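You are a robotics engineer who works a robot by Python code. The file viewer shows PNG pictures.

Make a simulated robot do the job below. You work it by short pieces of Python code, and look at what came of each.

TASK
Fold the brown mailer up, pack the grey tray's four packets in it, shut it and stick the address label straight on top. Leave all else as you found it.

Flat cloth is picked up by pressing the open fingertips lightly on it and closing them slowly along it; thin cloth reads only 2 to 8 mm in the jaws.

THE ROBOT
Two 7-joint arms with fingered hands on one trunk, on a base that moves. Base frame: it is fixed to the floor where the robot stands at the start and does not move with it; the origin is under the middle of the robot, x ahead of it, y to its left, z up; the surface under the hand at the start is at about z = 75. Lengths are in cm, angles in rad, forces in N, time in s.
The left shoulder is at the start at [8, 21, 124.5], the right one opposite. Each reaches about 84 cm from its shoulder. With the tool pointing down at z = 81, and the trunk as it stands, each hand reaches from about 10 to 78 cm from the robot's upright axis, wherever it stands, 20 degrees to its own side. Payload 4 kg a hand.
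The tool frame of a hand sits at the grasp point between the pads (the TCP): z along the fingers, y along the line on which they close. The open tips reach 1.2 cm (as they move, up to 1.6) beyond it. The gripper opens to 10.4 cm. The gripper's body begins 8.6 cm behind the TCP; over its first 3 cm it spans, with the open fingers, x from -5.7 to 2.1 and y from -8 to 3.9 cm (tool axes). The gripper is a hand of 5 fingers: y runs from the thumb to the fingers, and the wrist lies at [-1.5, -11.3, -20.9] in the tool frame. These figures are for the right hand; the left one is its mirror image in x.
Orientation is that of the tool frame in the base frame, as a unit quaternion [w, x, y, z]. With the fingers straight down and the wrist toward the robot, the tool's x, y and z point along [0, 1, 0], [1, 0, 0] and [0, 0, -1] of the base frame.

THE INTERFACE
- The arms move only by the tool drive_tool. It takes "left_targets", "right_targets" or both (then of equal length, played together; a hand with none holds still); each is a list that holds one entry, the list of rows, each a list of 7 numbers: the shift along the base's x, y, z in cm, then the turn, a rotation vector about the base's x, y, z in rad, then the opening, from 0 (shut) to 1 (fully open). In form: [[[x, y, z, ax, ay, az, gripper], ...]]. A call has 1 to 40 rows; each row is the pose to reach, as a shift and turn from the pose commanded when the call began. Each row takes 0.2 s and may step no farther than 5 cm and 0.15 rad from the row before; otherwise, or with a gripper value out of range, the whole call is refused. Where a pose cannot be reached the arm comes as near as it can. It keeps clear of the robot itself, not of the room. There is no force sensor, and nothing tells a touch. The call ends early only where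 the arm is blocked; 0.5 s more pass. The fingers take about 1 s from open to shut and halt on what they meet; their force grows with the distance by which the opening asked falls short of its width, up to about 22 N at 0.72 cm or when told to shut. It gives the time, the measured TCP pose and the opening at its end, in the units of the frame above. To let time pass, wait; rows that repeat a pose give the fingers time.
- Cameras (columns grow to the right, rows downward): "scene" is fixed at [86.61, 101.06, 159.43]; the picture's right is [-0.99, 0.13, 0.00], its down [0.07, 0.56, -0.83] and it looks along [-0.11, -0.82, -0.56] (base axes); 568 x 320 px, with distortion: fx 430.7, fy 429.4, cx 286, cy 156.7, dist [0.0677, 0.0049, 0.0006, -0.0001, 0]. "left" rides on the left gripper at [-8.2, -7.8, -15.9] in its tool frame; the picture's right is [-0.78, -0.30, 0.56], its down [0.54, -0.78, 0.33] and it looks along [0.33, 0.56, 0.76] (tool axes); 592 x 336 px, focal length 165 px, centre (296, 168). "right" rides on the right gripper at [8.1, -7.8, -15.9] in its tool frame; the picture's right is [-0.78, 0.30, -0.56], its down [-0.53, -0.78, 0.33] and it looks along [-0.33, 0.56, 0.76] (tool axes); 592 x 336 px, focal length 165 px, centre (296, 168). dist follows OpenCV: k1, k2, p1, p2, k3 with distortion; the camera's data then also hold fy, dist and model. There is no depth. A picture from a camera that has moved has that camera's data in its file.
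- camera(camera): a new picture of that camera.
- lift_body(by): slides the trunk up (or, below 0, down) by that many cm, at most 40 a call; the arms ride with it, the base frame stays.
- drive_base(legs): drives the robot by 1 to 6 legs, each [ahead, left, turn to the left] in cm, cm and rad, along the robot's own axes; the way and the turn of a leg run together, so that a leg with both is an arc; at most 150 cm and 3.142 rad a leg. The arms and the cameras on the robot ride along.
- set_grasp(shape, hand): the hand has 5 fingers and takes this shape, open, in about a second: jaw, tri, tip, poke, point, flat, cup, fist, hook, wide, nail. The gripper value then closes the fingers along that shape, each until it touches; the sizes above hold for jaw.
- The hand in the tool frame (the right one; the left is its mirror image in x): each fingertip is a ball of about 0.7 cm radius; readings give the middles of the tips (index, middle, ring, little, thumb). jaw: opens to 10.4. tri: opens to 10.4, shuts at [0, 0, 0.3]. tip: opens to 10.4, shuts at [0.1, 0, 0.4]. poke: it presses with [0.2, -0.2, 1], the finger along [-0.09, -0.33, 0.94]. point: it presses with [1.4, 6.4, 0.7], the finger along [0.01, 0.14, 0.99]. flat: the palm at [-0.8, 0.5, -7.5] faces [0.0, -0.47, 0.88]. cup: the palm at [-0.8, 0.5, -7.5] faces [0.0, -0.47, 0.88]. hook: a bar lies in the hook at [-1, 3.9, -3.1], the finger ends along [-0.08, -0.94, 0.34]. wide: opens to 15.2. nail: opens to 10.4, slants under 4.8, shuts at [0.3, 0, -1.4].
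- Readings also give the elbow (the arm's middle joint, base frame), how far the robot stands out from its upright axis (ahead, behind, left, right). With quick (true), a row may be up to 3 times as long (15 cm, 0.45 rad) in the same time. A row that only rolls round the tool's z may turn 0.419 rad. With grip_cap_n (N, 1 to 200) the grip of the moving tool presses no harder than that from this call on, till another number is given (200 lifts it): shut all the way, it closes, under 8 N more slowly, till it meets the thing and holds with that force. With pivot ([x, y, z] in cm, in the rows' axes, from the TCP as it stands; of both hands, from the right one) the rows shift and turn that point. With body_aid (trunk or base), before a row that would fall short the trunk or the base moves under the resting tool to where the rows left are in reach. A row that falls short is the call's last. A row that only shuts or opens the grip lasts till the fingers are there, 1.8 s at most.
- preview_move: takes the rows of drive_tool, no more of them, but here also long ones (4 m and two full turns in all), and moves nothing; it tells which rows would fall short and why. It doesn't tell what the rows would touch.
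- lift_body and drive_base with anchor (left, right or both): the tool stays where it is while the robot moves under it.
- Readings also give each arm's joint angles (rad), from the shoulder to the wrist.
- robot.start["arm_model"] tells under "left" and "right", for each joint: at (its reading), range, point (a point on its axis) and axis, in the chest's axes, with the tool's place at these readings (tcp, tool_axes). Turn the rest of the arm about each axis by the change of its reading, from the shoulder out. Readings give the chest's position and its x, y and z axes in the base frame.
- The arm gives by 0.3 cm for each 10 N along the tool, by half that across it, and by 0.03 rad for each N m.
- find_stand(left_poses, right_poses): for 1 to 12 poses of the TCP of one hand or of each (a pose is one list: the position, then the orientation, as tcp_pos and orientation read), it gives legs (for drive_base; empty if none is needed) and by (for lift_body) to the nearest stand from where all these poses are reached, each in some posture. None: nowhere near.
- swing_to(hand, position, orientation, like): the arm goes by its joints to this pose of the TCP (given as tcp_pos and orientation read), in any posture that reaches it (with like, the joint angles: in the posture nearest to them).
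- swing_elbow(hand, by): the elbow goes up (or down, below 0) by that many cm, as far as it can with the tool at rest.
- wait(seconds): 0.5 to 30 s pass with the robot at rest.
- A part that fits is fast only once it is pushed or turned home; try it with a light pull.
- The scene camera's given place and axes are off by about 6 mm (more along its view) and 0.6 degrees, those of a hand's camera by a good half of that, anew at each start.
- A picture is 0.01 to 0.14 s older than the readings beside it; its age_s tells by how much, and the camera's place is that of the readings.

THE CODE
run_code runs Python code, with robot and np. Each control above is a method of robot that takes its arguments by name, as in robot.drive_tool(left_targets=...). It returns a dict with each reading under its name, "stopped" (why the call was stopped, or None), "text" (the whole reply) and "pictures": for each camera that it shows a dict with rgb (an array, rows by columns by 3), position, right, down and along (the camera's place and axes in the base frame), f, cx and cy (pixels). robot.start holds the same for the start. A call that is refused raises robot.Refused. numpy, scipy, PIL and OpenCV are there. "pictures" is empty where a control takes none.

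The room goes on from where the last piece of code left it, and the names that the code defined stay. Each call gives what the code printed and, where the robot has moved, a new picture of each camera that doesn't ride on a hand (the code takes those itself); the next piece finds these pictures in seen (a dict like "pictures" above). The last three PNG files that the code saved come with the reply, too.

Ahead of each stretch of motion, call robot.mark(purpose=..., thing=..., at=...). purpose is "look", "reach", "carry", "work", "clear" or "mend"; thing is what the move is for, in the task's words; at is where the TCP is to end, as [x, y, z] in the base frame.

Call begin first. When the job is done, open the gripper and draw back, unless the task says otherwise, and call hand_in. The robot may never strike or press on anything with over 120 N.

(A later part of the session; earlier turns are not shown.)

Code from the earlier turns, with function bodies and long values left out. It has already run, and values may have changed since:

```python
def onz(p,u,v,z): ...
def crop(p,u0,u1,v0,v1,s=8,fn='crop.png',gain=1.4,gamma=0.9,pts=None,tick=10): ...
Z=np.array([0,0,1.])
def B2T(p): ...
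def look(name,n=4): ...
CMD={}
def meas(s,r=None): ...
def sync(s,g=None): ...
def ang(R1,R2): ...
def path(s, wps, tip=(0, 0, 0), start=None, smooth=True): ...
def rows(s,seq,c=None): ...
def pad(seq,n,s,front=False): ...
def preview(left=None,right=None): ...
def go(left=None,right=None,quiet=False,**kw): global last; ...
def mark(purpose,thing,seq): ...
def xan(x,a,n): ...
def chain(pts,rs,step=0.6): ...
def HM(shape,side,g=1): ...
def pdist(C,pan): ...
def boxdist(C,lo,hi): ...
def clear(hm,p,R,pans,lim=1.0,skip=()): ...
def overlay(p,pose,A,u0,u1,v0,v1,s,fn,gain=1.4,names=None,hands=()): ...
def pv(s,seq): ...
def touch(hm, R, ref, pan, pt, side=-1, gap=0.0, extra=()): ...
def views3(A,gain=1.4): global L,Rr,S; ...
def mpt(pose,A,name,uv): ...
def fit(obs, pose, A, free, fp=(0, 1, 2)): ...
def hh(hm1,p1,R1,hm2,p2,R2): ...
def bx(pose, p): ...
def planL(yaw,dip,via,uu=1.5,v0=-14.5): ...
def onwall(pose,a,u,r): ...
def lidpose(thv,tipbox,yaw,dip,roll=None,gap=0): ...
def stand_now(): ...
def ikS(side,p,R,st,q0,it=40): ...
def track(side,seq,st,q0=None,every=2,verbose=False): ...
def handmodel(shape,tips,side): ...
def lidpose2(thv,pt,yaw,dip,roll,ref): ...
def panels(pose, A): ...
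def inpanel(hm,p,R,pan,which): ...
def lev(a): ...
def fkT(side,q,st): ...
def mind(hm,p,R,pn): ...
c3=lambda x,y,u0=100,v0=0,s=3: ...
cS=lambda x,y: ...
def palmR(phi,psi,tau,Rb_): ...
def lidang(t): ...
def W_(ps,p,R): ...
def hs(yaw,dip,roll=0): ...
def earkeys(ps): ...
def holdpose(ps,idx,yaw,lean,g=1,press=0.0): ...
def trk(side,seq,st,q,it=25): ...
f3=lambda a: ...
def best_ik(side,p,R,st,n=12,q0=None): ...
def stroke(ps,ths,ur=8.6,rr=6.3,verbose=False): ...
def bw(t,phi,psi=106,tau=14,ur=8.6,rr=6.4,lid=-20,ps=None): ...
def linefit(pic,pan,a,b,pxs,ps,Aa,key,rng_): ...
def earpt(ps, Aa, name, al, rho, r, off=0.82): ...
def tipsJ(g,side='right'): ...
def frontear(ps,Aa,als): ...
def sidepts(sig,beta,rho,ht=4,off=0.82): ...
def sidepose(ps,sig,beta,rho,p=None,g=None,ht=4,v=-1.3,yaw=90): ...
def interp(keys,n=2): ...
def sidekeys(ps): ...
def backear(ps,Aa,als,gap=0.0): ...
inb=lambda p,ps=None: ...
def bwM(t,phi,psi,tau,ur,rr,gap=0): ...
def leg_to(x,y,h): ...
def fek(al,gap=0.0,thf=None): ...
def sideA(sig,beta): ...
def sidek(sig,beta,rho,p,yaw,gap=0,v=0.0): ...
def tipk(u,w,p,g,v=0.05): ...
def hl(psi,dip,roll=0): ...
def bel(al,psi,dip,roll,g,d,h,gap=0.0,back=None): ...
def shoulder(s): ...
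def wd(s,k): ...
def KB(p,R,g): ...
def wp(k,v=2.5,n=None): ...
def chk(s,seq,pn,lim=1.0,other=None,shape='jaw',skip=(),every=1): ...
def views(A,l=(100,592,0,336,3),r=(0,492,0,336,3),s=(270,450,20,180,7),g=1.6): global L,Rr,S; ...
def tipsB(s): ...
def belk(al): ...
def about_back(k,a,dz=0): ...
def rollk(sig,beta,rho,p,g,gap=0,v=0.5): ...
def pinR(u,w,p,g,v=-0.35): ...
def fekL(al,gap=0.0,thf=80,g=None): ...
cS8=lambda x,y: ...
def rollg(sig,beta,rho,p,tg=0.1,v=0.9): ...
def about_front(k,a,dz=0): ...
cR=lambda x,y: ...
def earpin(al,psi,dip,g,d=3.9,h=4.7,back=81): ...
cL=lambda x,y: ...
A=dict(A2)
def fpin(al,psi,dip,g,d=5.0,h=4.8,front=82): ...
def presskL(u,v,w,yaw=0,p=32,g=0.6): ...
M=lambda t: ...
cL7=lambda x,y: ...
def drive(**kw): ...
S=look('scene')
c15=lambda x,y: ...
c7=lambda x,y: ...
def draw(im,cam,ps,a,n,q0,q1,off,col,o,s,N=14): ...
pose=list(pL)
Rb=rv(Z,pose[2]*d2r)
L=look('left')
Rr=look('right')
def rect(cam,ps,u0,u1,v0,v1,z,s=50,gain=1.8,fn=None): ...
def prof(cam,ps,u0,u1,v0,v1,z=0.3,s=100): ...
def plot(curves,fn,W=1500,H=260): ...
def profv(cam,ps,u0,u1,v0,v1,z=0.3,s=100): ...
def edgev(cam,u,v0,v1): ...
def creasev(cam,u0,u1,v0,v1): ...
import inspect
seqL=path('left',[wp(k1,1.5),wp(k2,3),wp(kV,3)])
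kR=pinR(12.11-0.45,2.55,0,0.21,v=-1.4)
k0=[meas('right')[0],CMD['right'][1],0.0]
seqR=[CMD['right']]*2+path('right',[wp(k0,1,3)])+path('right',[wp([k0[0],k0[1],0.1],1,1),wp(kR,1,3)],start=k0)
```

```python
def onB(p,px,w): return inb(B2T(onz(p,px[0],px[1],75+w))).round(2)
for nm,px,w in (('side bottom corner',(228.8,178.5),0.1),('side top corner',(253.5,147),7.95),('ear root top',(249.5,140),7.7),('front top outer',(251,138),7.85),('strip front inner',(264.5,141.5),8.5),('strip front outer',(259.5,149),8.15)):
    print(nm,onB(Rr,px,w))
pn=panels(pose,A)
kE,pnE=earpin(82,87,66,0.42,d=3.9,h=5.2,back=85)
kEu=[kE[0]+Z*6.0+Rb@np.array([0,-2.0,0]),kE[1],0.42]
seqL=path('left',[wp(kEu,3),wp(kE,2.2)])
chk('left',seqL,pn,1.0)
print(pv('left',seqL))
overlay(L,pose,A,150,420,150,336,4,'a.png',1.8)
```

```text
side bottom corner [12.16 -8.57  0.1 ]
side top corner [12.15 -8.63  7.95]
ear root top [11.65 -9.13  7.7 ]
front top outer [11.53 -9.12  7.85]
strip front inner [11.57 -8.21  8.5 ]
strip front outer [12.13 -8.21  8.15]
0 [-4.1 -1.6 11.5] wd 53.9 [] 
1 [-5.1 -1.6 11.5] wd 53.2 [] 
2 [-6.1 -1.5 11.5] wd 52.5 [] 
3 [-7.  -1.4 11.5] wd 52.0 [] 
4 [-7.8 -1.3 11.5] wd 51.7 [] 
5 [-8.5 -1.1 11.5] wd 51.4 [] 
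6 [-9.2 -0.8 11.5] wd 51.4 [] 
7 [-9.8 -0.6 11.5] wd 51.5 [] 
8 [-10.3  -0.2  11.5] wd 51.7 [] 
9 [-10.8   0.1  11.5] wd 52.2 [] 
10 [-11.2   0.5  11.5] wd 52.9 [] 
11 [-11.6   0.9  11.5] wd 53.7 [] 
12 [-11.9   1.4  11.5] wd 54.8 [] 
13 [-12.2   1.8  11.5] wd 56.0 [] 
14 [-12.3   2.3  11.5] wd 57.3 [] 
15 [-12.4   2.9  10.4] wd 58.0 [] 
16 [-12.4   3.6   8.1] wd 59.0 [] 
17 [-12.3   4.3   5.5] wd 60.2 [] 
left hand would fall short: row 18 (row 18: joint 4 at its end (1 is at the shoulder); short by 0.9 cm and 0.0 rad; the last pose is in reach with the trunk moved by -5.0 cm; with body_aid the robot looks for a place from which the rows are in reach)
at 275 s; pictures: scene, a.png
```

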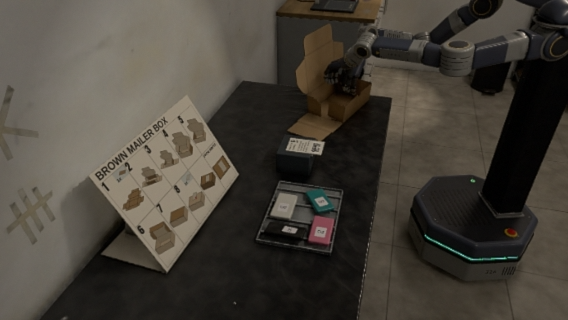

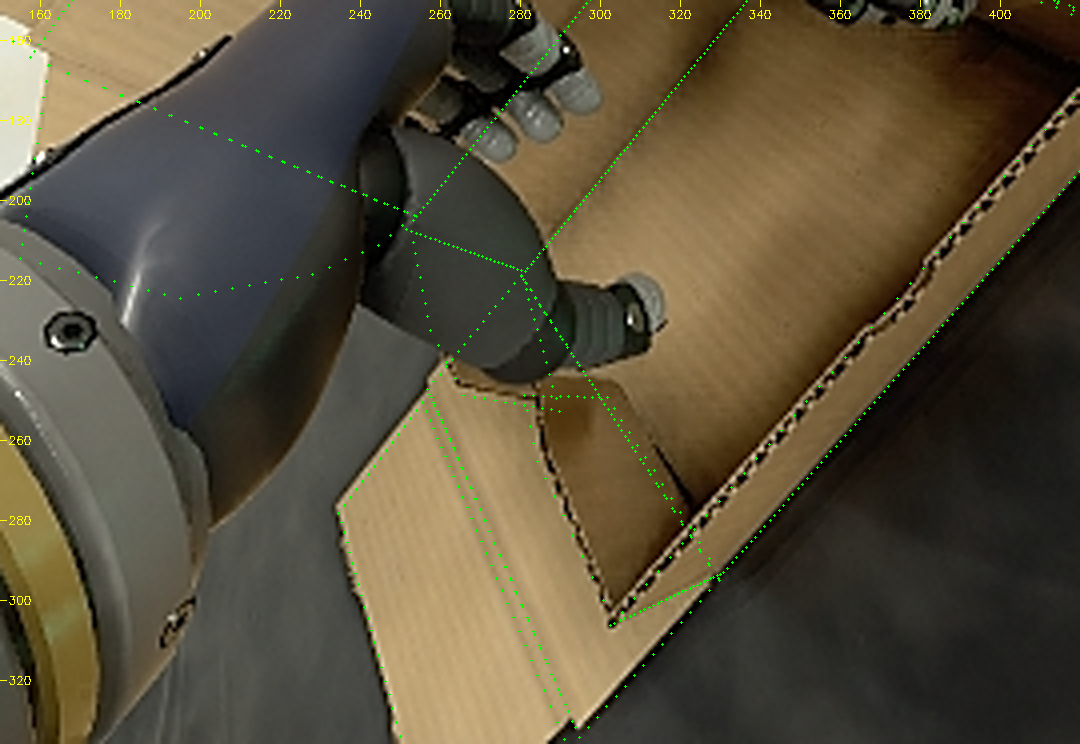

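```python
A['front']=86;A['eFL']=99
pn=panels(pose,A)
for dip,d,h,psi in ((66,4.6,5.3,87),(63,4.4,5.3,87),(61,4.4,5.3,87),(63,4.4,5.3,92),(63,4.8,5.4,90)):
    kE,pnE=earpin(84,psi,dip,0.42,d=d,h=h,back=85)
    kC,pnC=earpin(88,psi,dip,0.0,d=d,h=h,back=85)
    kS=about_back(kC,7,-0.1);pnS=panels(pose,{**A,'back':90,'eBL':88})
    print(dip,d,h,psi,inb(kE[0]).round(1),'wd %.1f'%wd('left',kE),clear(HM('jaw','left',0.42),kE[0],kE[1],pn,1.5),clear(HM('jaw','left',0.),kC[0],kC[1],pn,1.5,('eBL',)),clear(HM('jaw','left',0.),kS[0],kS[1],pnS,1.5,('eBL',)))
```

```text
66 4.6 5.3 87 [-12.3   3.6   5.7] wd 59.5 ['eBL-ring 1.0'] [] []
63 4.4 5.3 87 [-12.3   3.8   5.7] wd 58.9 ['eBL-ring 1.0'] [] []
61 4.4 5.3 87 [-12.3   3.8   5.7] wd 58.4 ['eBL-ring 1.0'] [] ['eFL-palm 1.3']
63 4.4 5.3 92 [-12.3   3.8   5.7] wd 59.6 ['eBL-ring 0.7'] ['eFL-little 1.3'] ['eFL-palm 1.2']
63 4.8 5.4 90 [-12.3   3.4   5.8] wd 58.9 ['eBL-ring 0.8'] ['eFL-little 1.4'] ['eFL-little 1.4']
at 275 s; pictures: none, as the robot has not moved
```

```python
kE,pnE=earpin(84,87,63,0.42,d=4.4,h=5.3,back=85)
kEu=[kE[0]+Z*5.0+Rb@np.array([0,-1.5,0]),Rb@hl(80,66),0.42]
seqL=path('left',[wp(kEu,3),wp(kE,2.0)])
chk('left',seqL,pn,1.2)
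t=pv('left',seqL);print(t)
if t.startswith('every'):
    mark('reach','back wall, by its left ear',seqL)
    r=go(seqL,None)
    views(A)
```

```text
0 [-4.2 -1.4 11.5] wd 54.0 [] 
1 [-5.4 -1.3 11.5] wd 53.4 [] 
2 [-6.4 -1.2 11.5] wd 52.9 [] 
3 [-7.4 -1.  11.4] wd 52.5 [] 
4 [-8.2 -0.8 11.4] wd 52.2 [] 
5 [-9.  -0.5 11.4] wd 52.1 [] 
6 [-9.7 -0.3 11.3] wd 52.1 [] 
7 [-10.3   0.1  11.3] wd 52.3 [] 
8 [-10.8   0.4  11.2] wd 52.7 [] 
9 [-11.3   0.8  11.1] wd 53.2 [] 
10 [-11.7   1.2  11. ] wd 54.0 [] 
11 [-12.    1.6  10.9] wd 54.9 [] 
12 [-12.2   2.1  10.7] wd 56.0 [] 
13 [-12.3   2.6  10.1] wd 56.9 [] 
14 [-12.3   3.2   8.1] wd 57.8 ['eBL-ring 1.1'] 
15 [-12.3   3.8   5.7] wd 58.9 ['eBL-ring 1.0'] 
every row is in reach
stopped: None t 279.0
left [ 2.32 16.36  5.69] y [-0.93  0.36 -0.  ] z [ 0.17  0.42 -0.89] w 4.39 q [-0.34  1.4  -2.04  0.24  1.24 -0.89  1.95] elb [  1. -26.  33.]
right [23.34  3.6   2.7 ] y [-0.95  0.31 -0.01] z [ 0.   -0.01 -1.  ] w 1.97 q [ 0.68  0.82 -0.92  1.3   1.05 -1.31 -0.69] elb [ 51. -22.  15.]
left err [0.02 0.31 0.03] 0.004 tips [[-0.66, 2.95, 0.44], [1.11, 2.92, 0.43], [2.8, 3.0, 0.06], [4.19, 3.14, -1.22], [0.07, -3.08, 0.24]]
right err [-0.05 -0.04  0.15] 0.008 tips [[0.61, 1.89, 0.47], [-1.12, 1.82, 0.48], [-2.73, 1.55, -0.02], [-4.2, 1.63, -1.27], [-0.06, -1.6, 0.28]]
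at 279 s; pictures: scene, a.png, b.png, c.png
```

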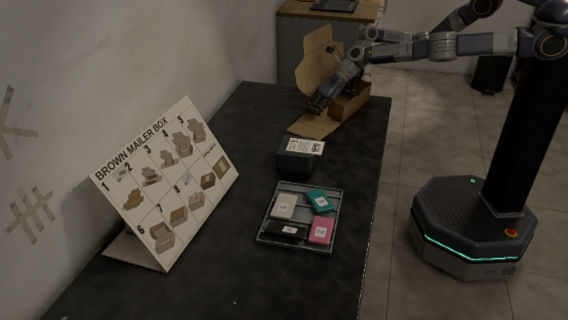

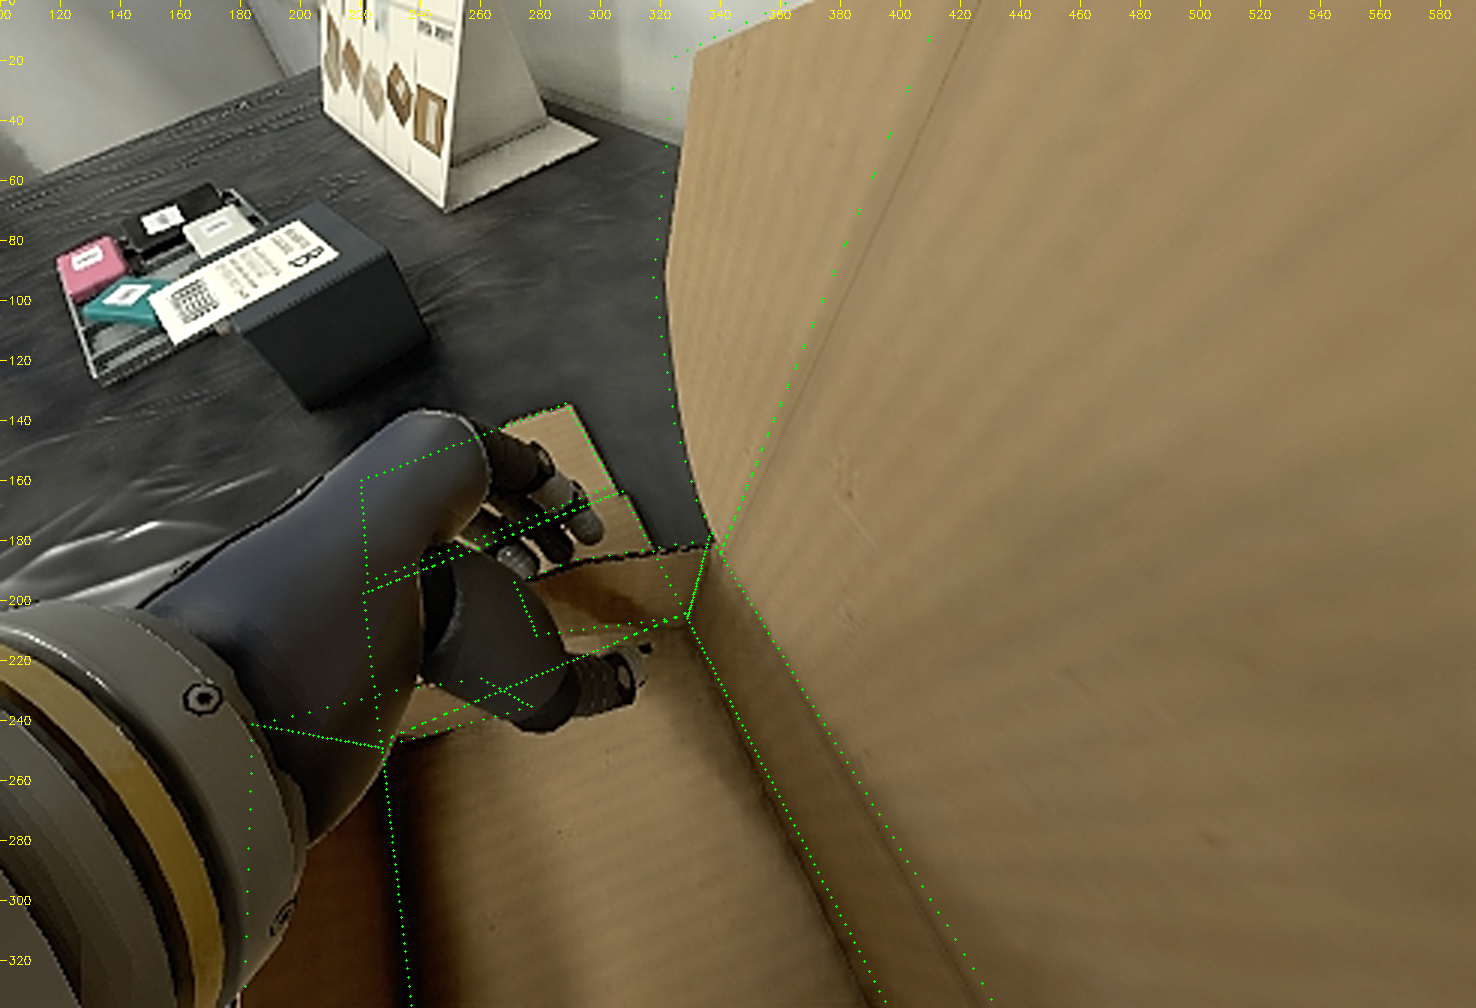

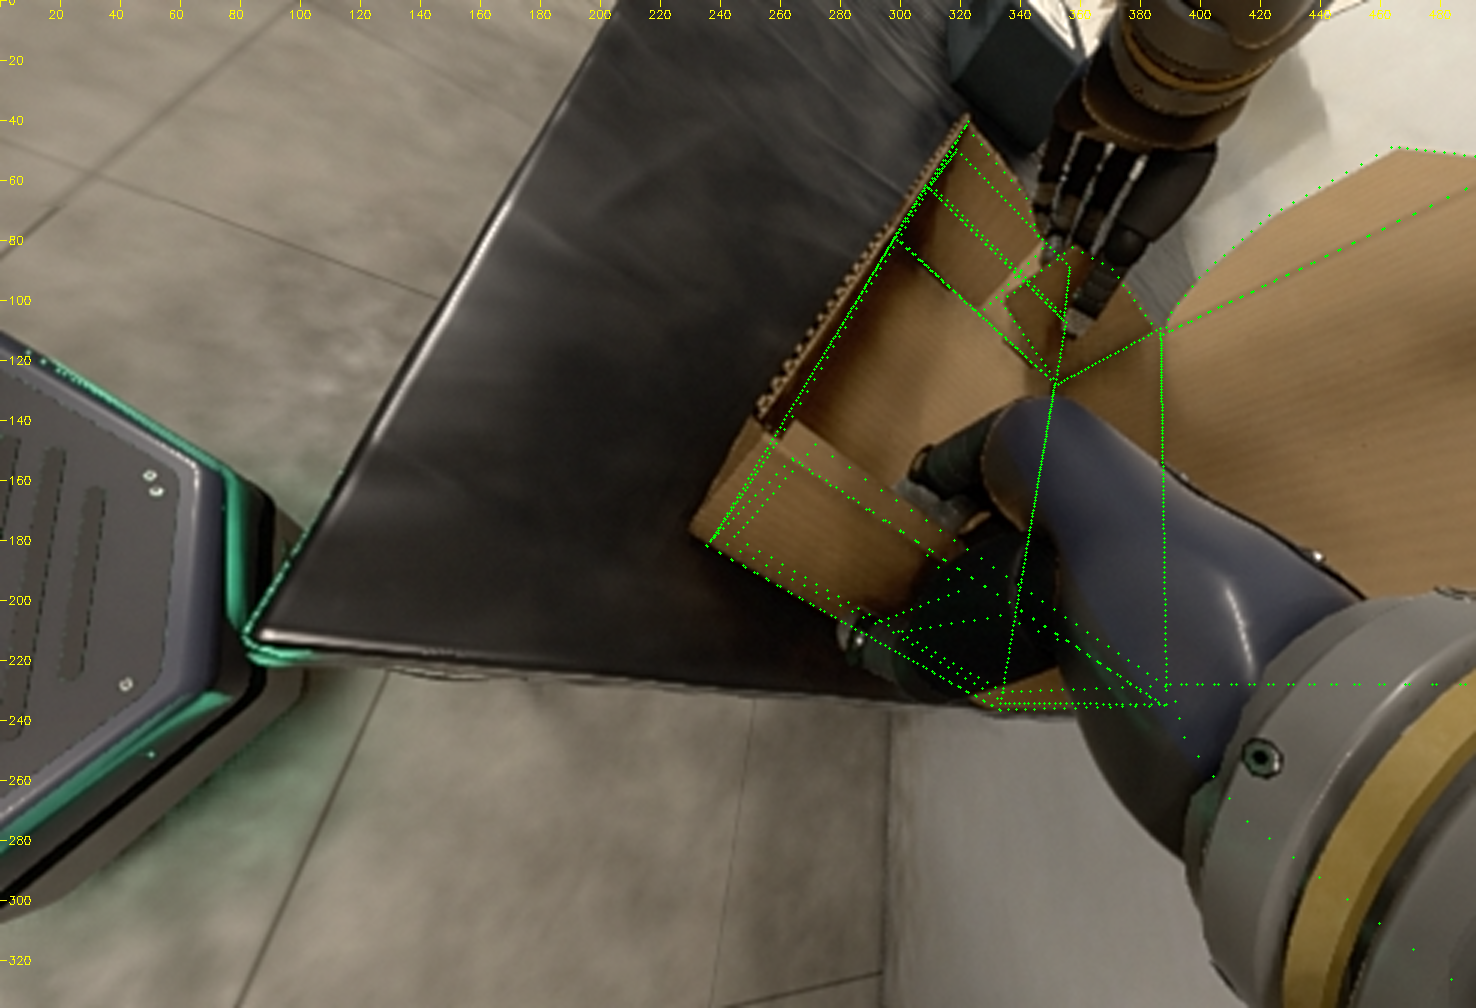

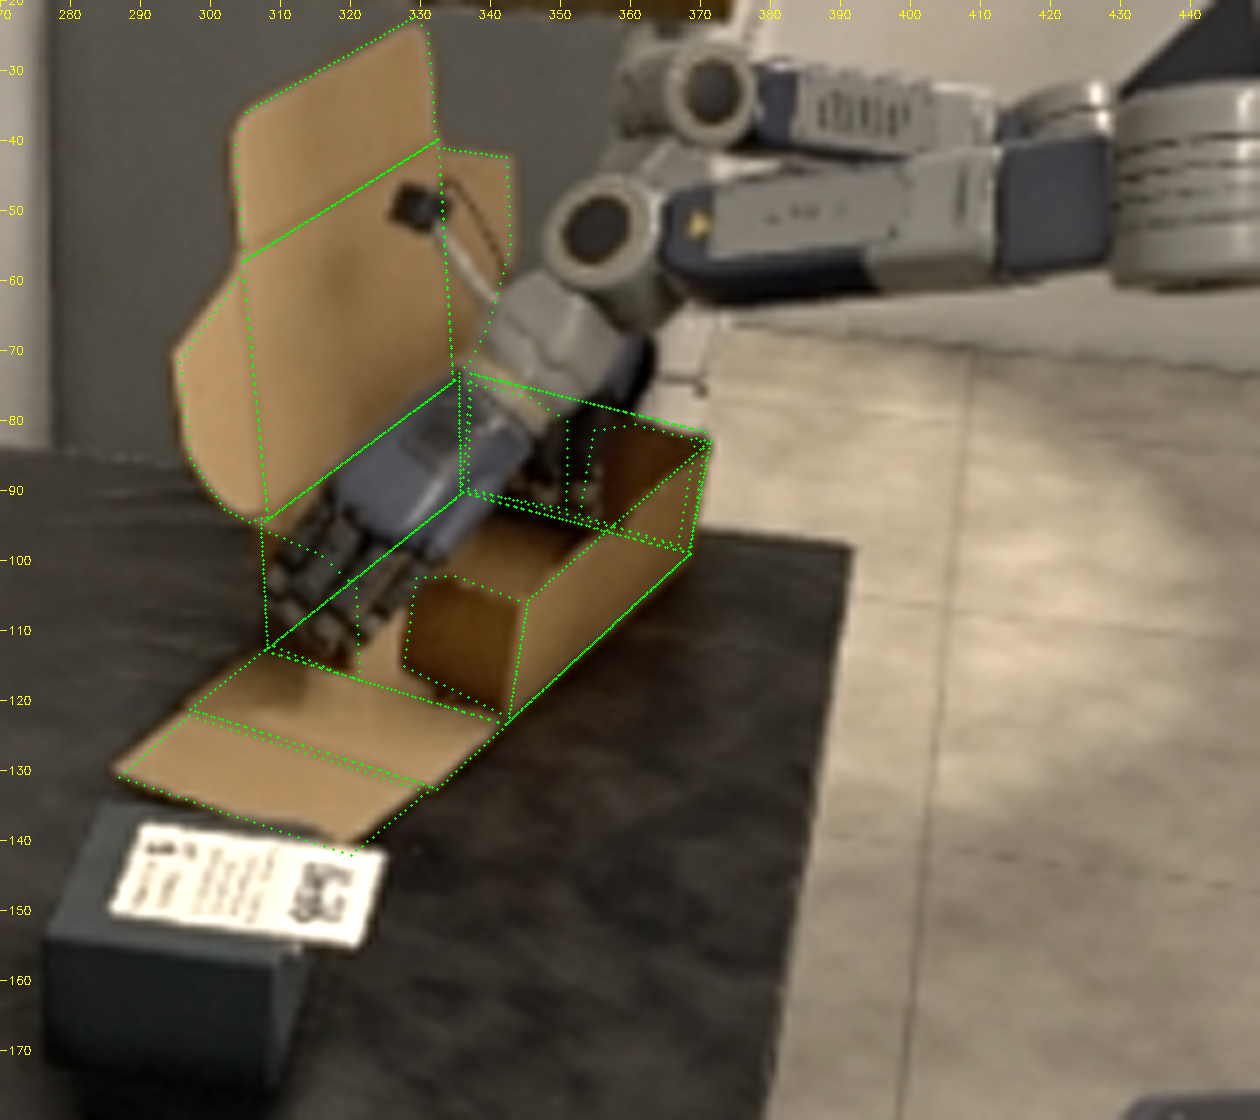

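```python
kC,_=earpin(88,87,63,0.0,d=4.4,h=5.3,back=85)
seq=path('left',[wp(kC,1,5)])+[kC]
seq+=[about_back(kC,a,-0.1*a/7.5) for a in (2,4,6,7.5)]
print(pv('left',seq))
mark('work','back wall: stand it upright',seq)
r=go(seq,None,grip_cap_n=14)
print(tipsB('left'))
views(A)
```

```text
every row is in reach
stopped: None t 283.4
left [ 2.46 15.49  5.06] y [-0.93  0.36  0.01] z [ 0.2   0.53 -0.83] w 0.15 q [-0.21  1.45 -2.17  0.55  1.08 -0.82  2.32] elb [ -3. -26.  34.]
right [23.36  3.6   2.69] y [-0.95  0.31 -0.01] z [ 0.   -0.01 -1.  ] w 2.12 q [ 0.68  0.82 -0.92  1.3   1.05 -1.31 -0.69] elb [ 51. -22.  15.]
left err [0.09 0.21 0.06] 0.004 tips [[-0.5, 0.43, 0.26], [1.15, 0.4, 0.26], [2.72, 0.76, -0.05], [4.16, 0.31, -1.21], [-0.04, -0.82, 0.2]]
right err [-0.03 -0.04  0.14] 0.008 tips [[0.65, 1.96, 0.38], [-1.12, 1.82, 0.48], [-2.73, 1.55, -0.02], [-4.2, 1.63, -1.27], [0.05, -1.71, 0.29]]
[[-12.33   3.9    5.13]
 [-12.38   2.54   4.2 ]
 [-12.81   1.09   3.57]
 [-12.46  -0.78   3.72]
 [-11.11   3.42   4.91]]
at 283 s; pictures: scene, a.png, b.png, c.png
```

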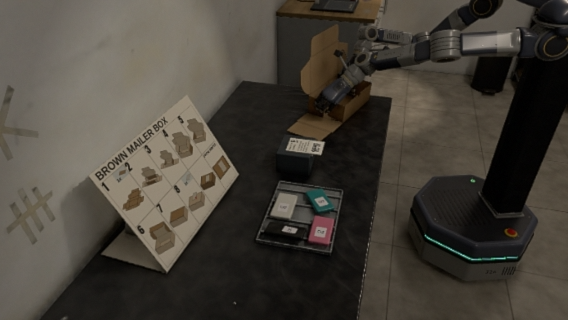

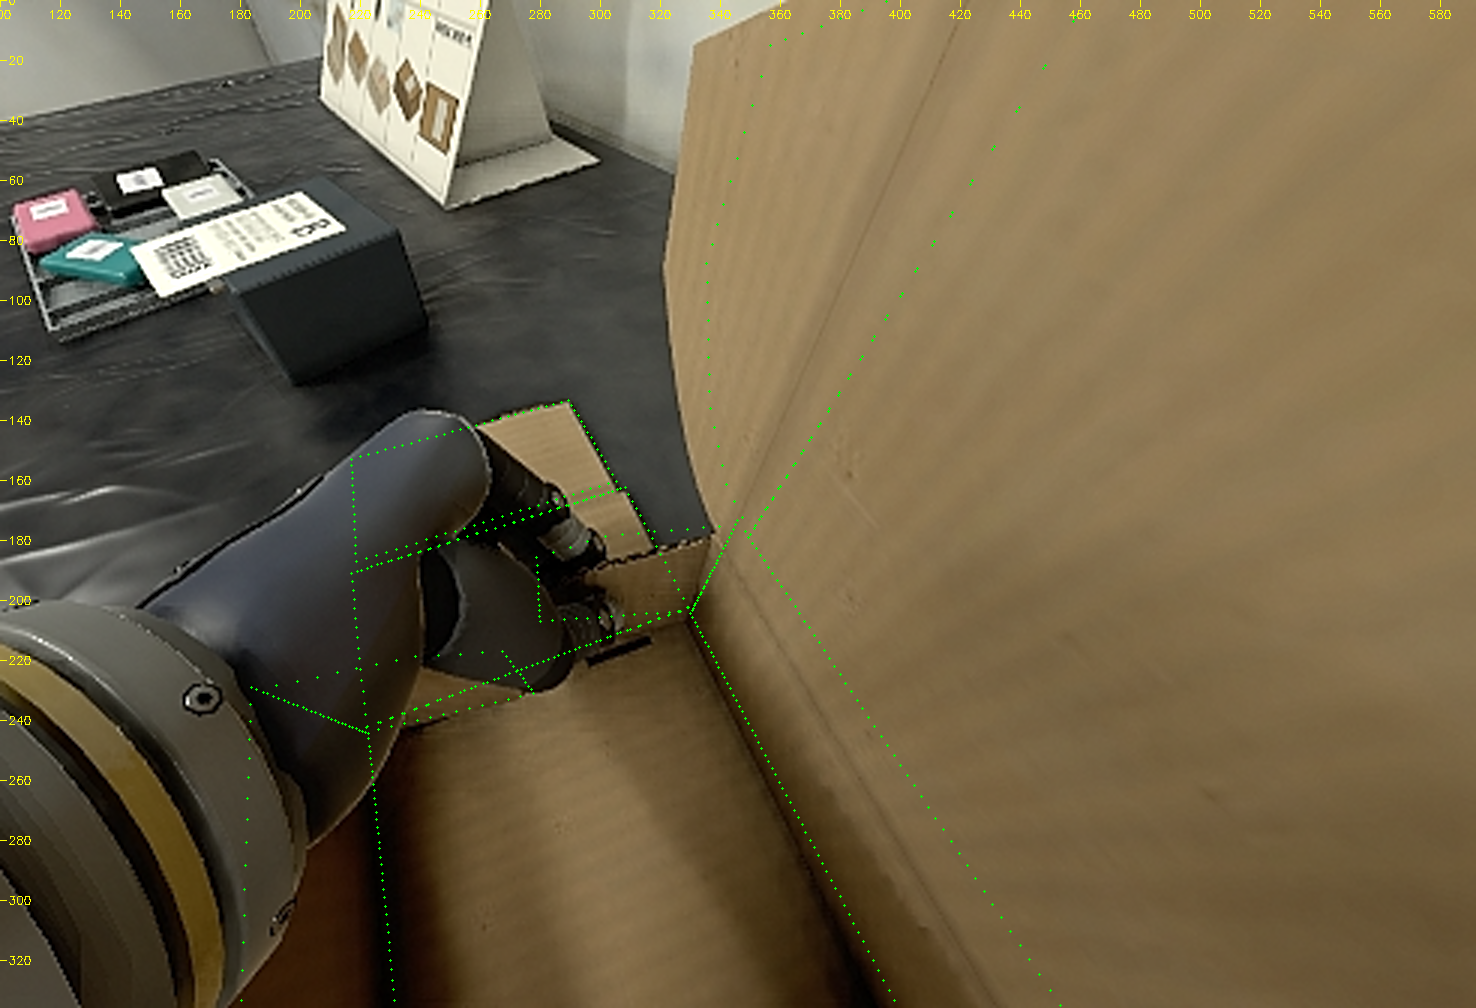

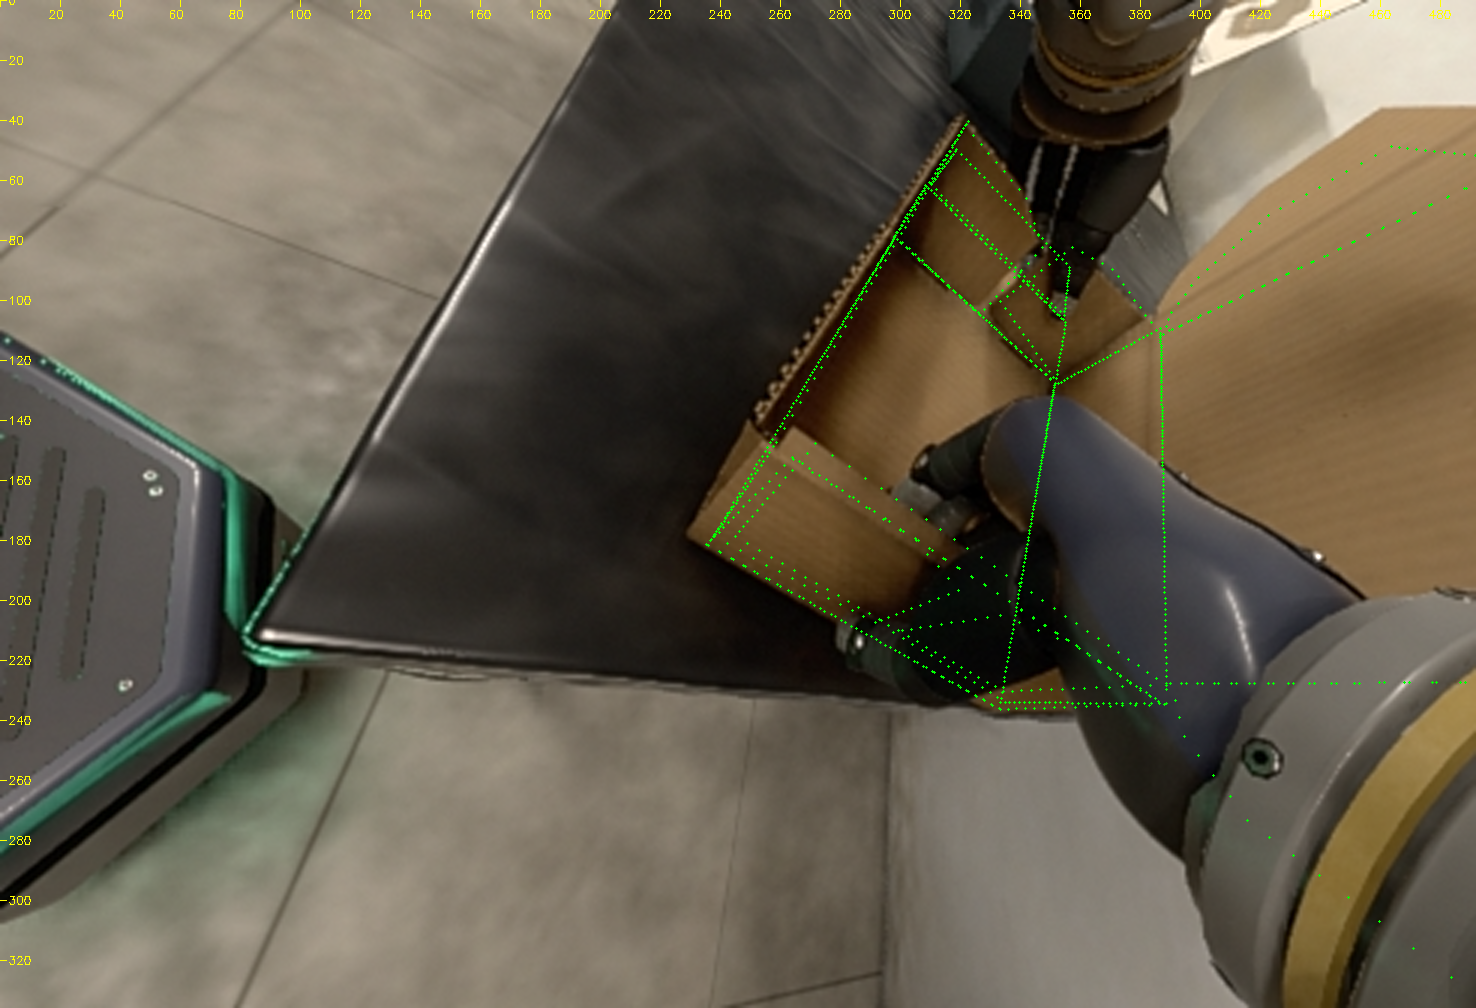

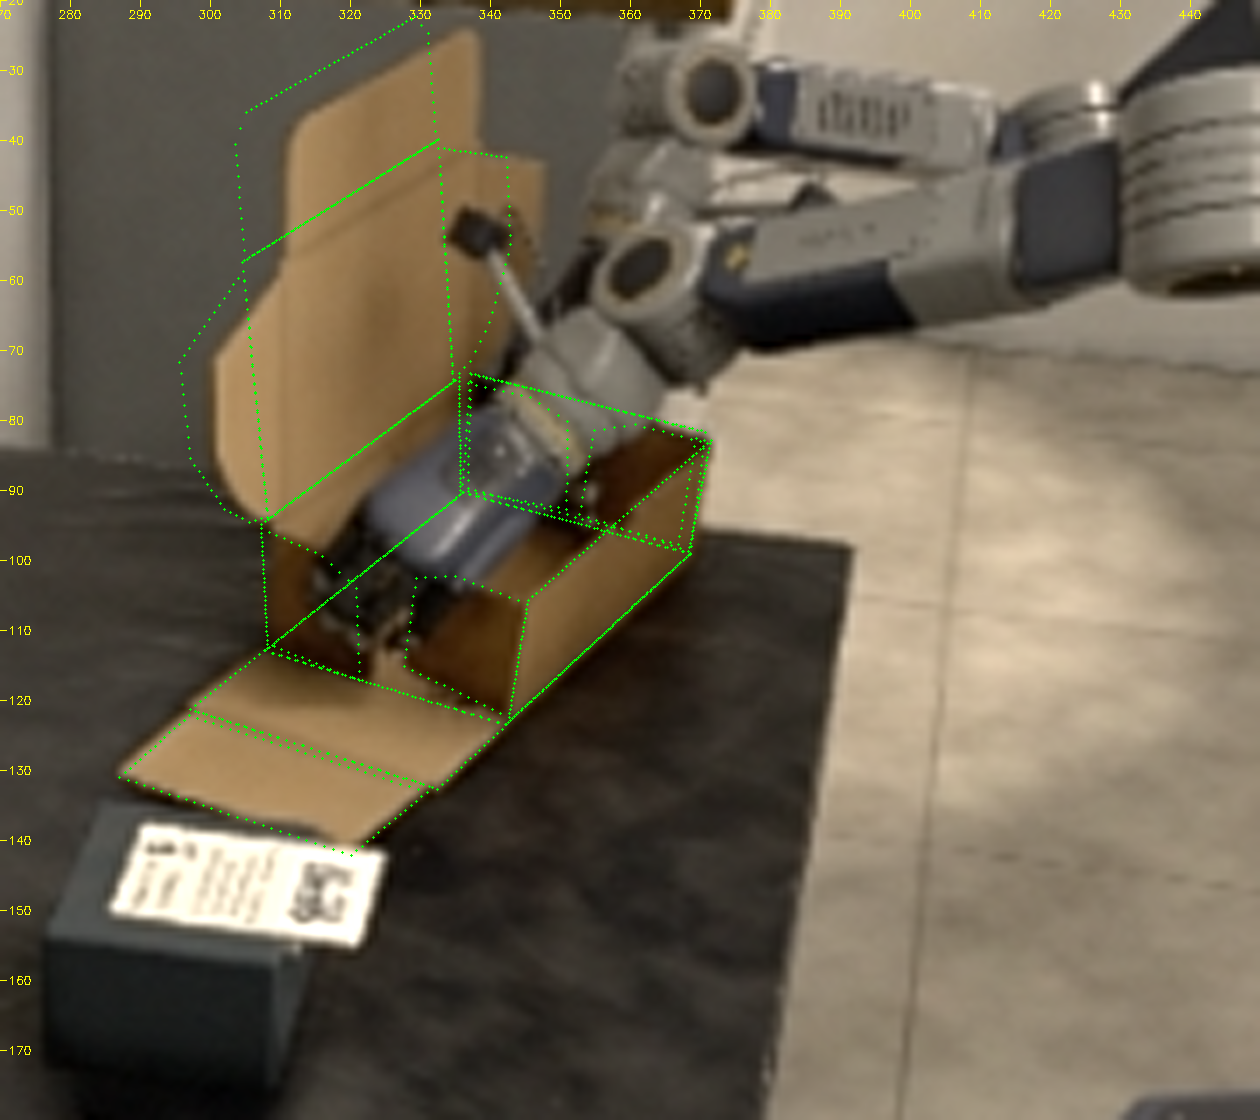

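```python
A['back']=90.5;A['eBL']=90
overlay(S,pose,A,280,380,15,125,10,'c.png',1.8)
overlay(L,pose,A,200,480,0,336,3,'a.png',1.6)
overlay(Rr,pose,A,280,500,0,240,4,'b.png',1.6)
```

```text
at 283 s; pictures: c.png, a.png, b.png
```

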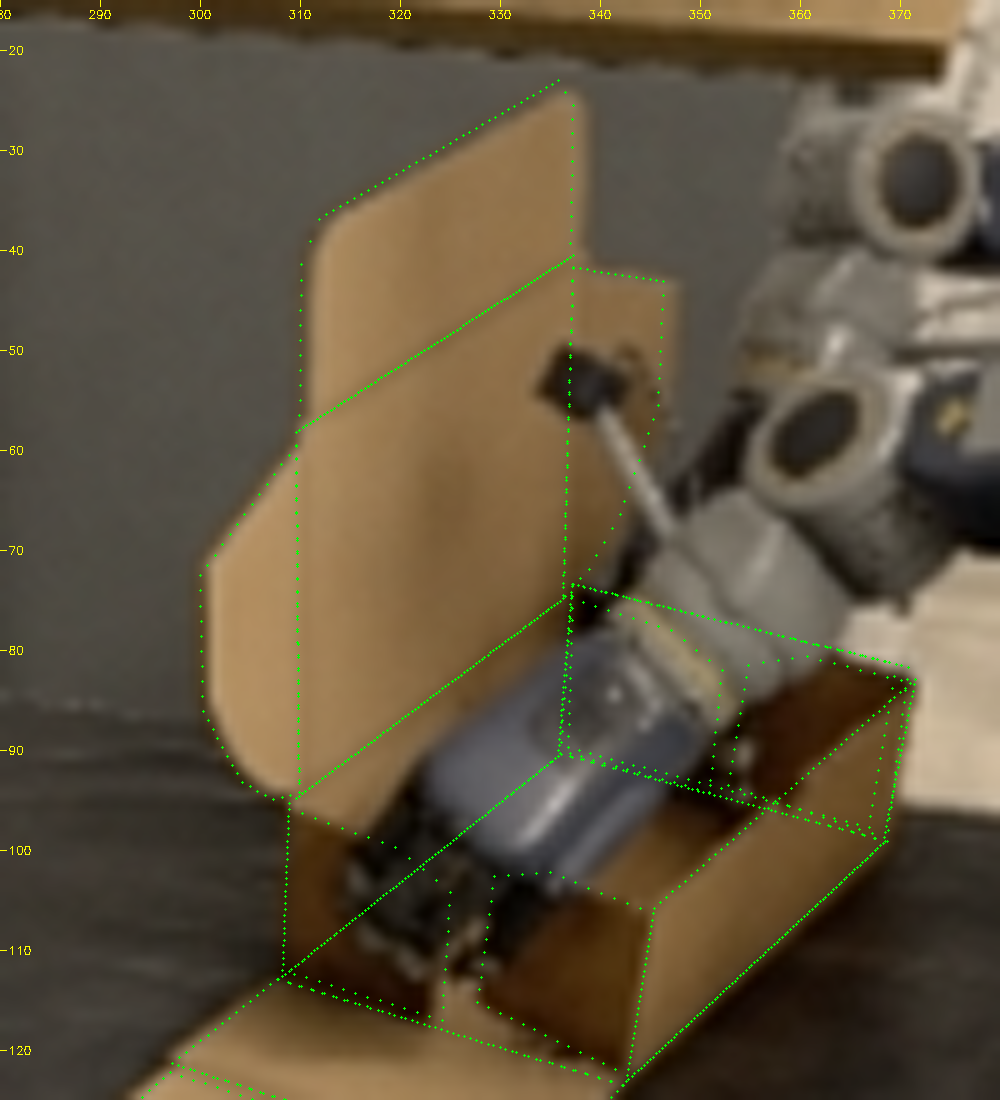

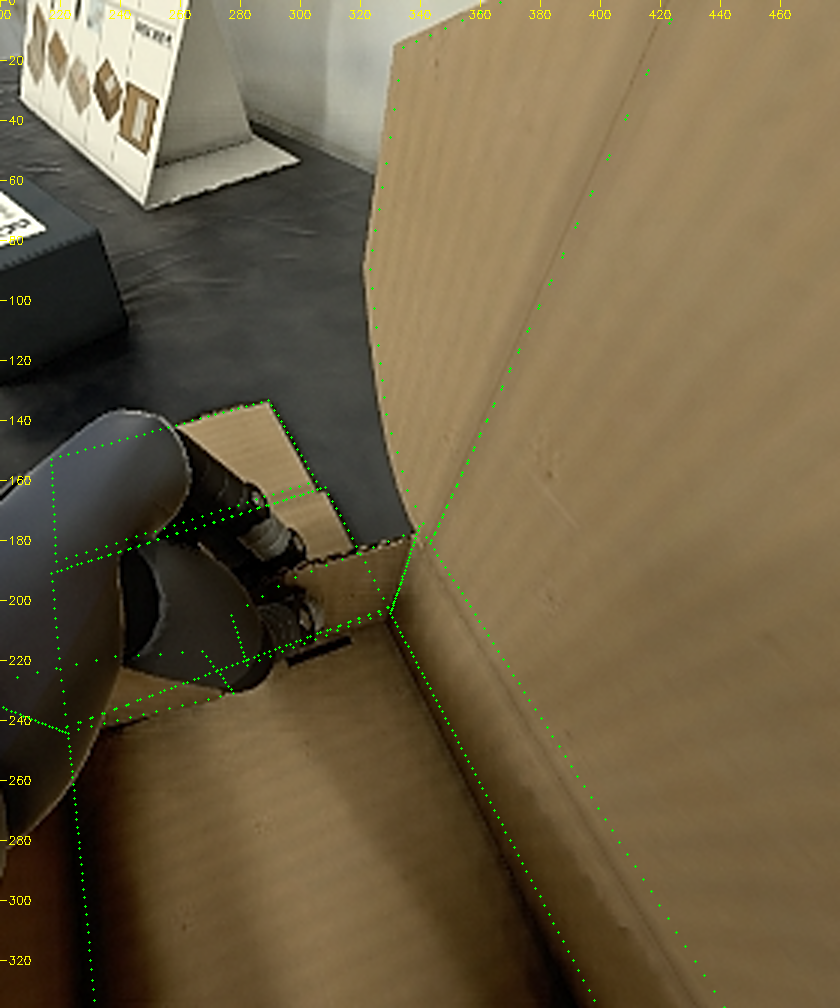

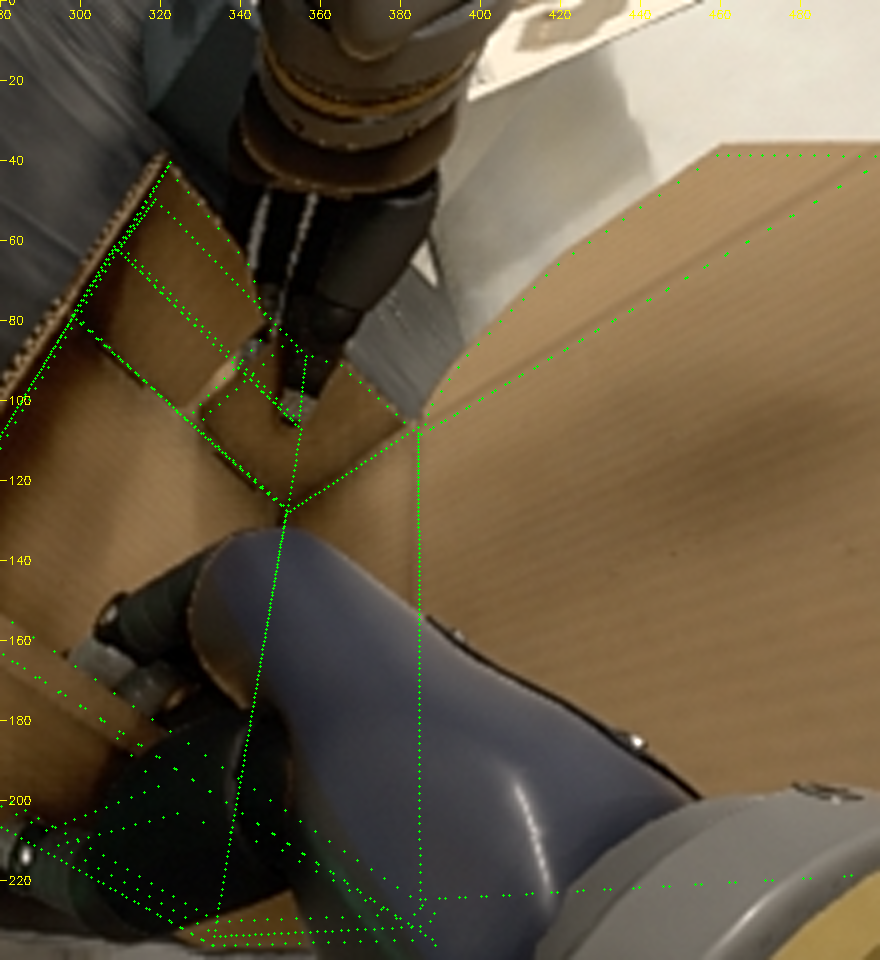

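```python
kR=pinR(12.08,2.55,0,0.0,v=-1.4);kR[1]=CMD['right'][1]
kR1=[kR[0],kR[1],0.09]
seqR=path('right',[wp(kR1,1,3),wp(kR,1,1)])+[kR]
mark('work','right inner wall: press it out against the ears',seqR)
r=go(None,seqR,grip_cap_n=200)
print(tipsB('right'))
views(A,s=(280,380,15,125,10))
```

```text
stopped: None t 285.1
left [ 2.44 15.51  5.03] y [-0.93  0.36  0.  ] z [ 0.2   0.53 -0.83] w 0.15 q [-0.21  1.45 -2.17  0.55  1.09 -0.82  2.31] elb [ -3. -26.  34.]
right [23.97  3.66  2.57] y [-0.95  0.31 -0.  ] z [ 0.   -0.01 -1.  ] w 1.24 q [ 0.7   0.82 -0.92  1.3   1.05 -1.32 -0.7 ] elb [ 51. -22.  15.]
left err [0.07 0.23 0.03] 0.006 tips [[-0.51, 0.44, 0.43], [1.08, 0.47, 0.24], [2.68, 0.66, 0.06], [4.16, 0.31, -1.21], [-0.04, -0.82, 0.2]]
right err [0.17 0.16 0.02] 0.006 tips [[0.56, 1.27, 0.35], [-0.98, 1.29, 0.27], [-2.7, 1.3, 0.02], [-4.32, 1.18, -1.24], [0.04, -0.54, 0.14]]
[[10.93 -1.76  2.22]
 [10.9  -0.22  2.29]
 [10.88  1.5   2.53]
 [10.99  3.12  3.78]
 [12.73 -1.24  2.43]]
at 285 s; pictures: scene, a.png, b.png, c.png
```

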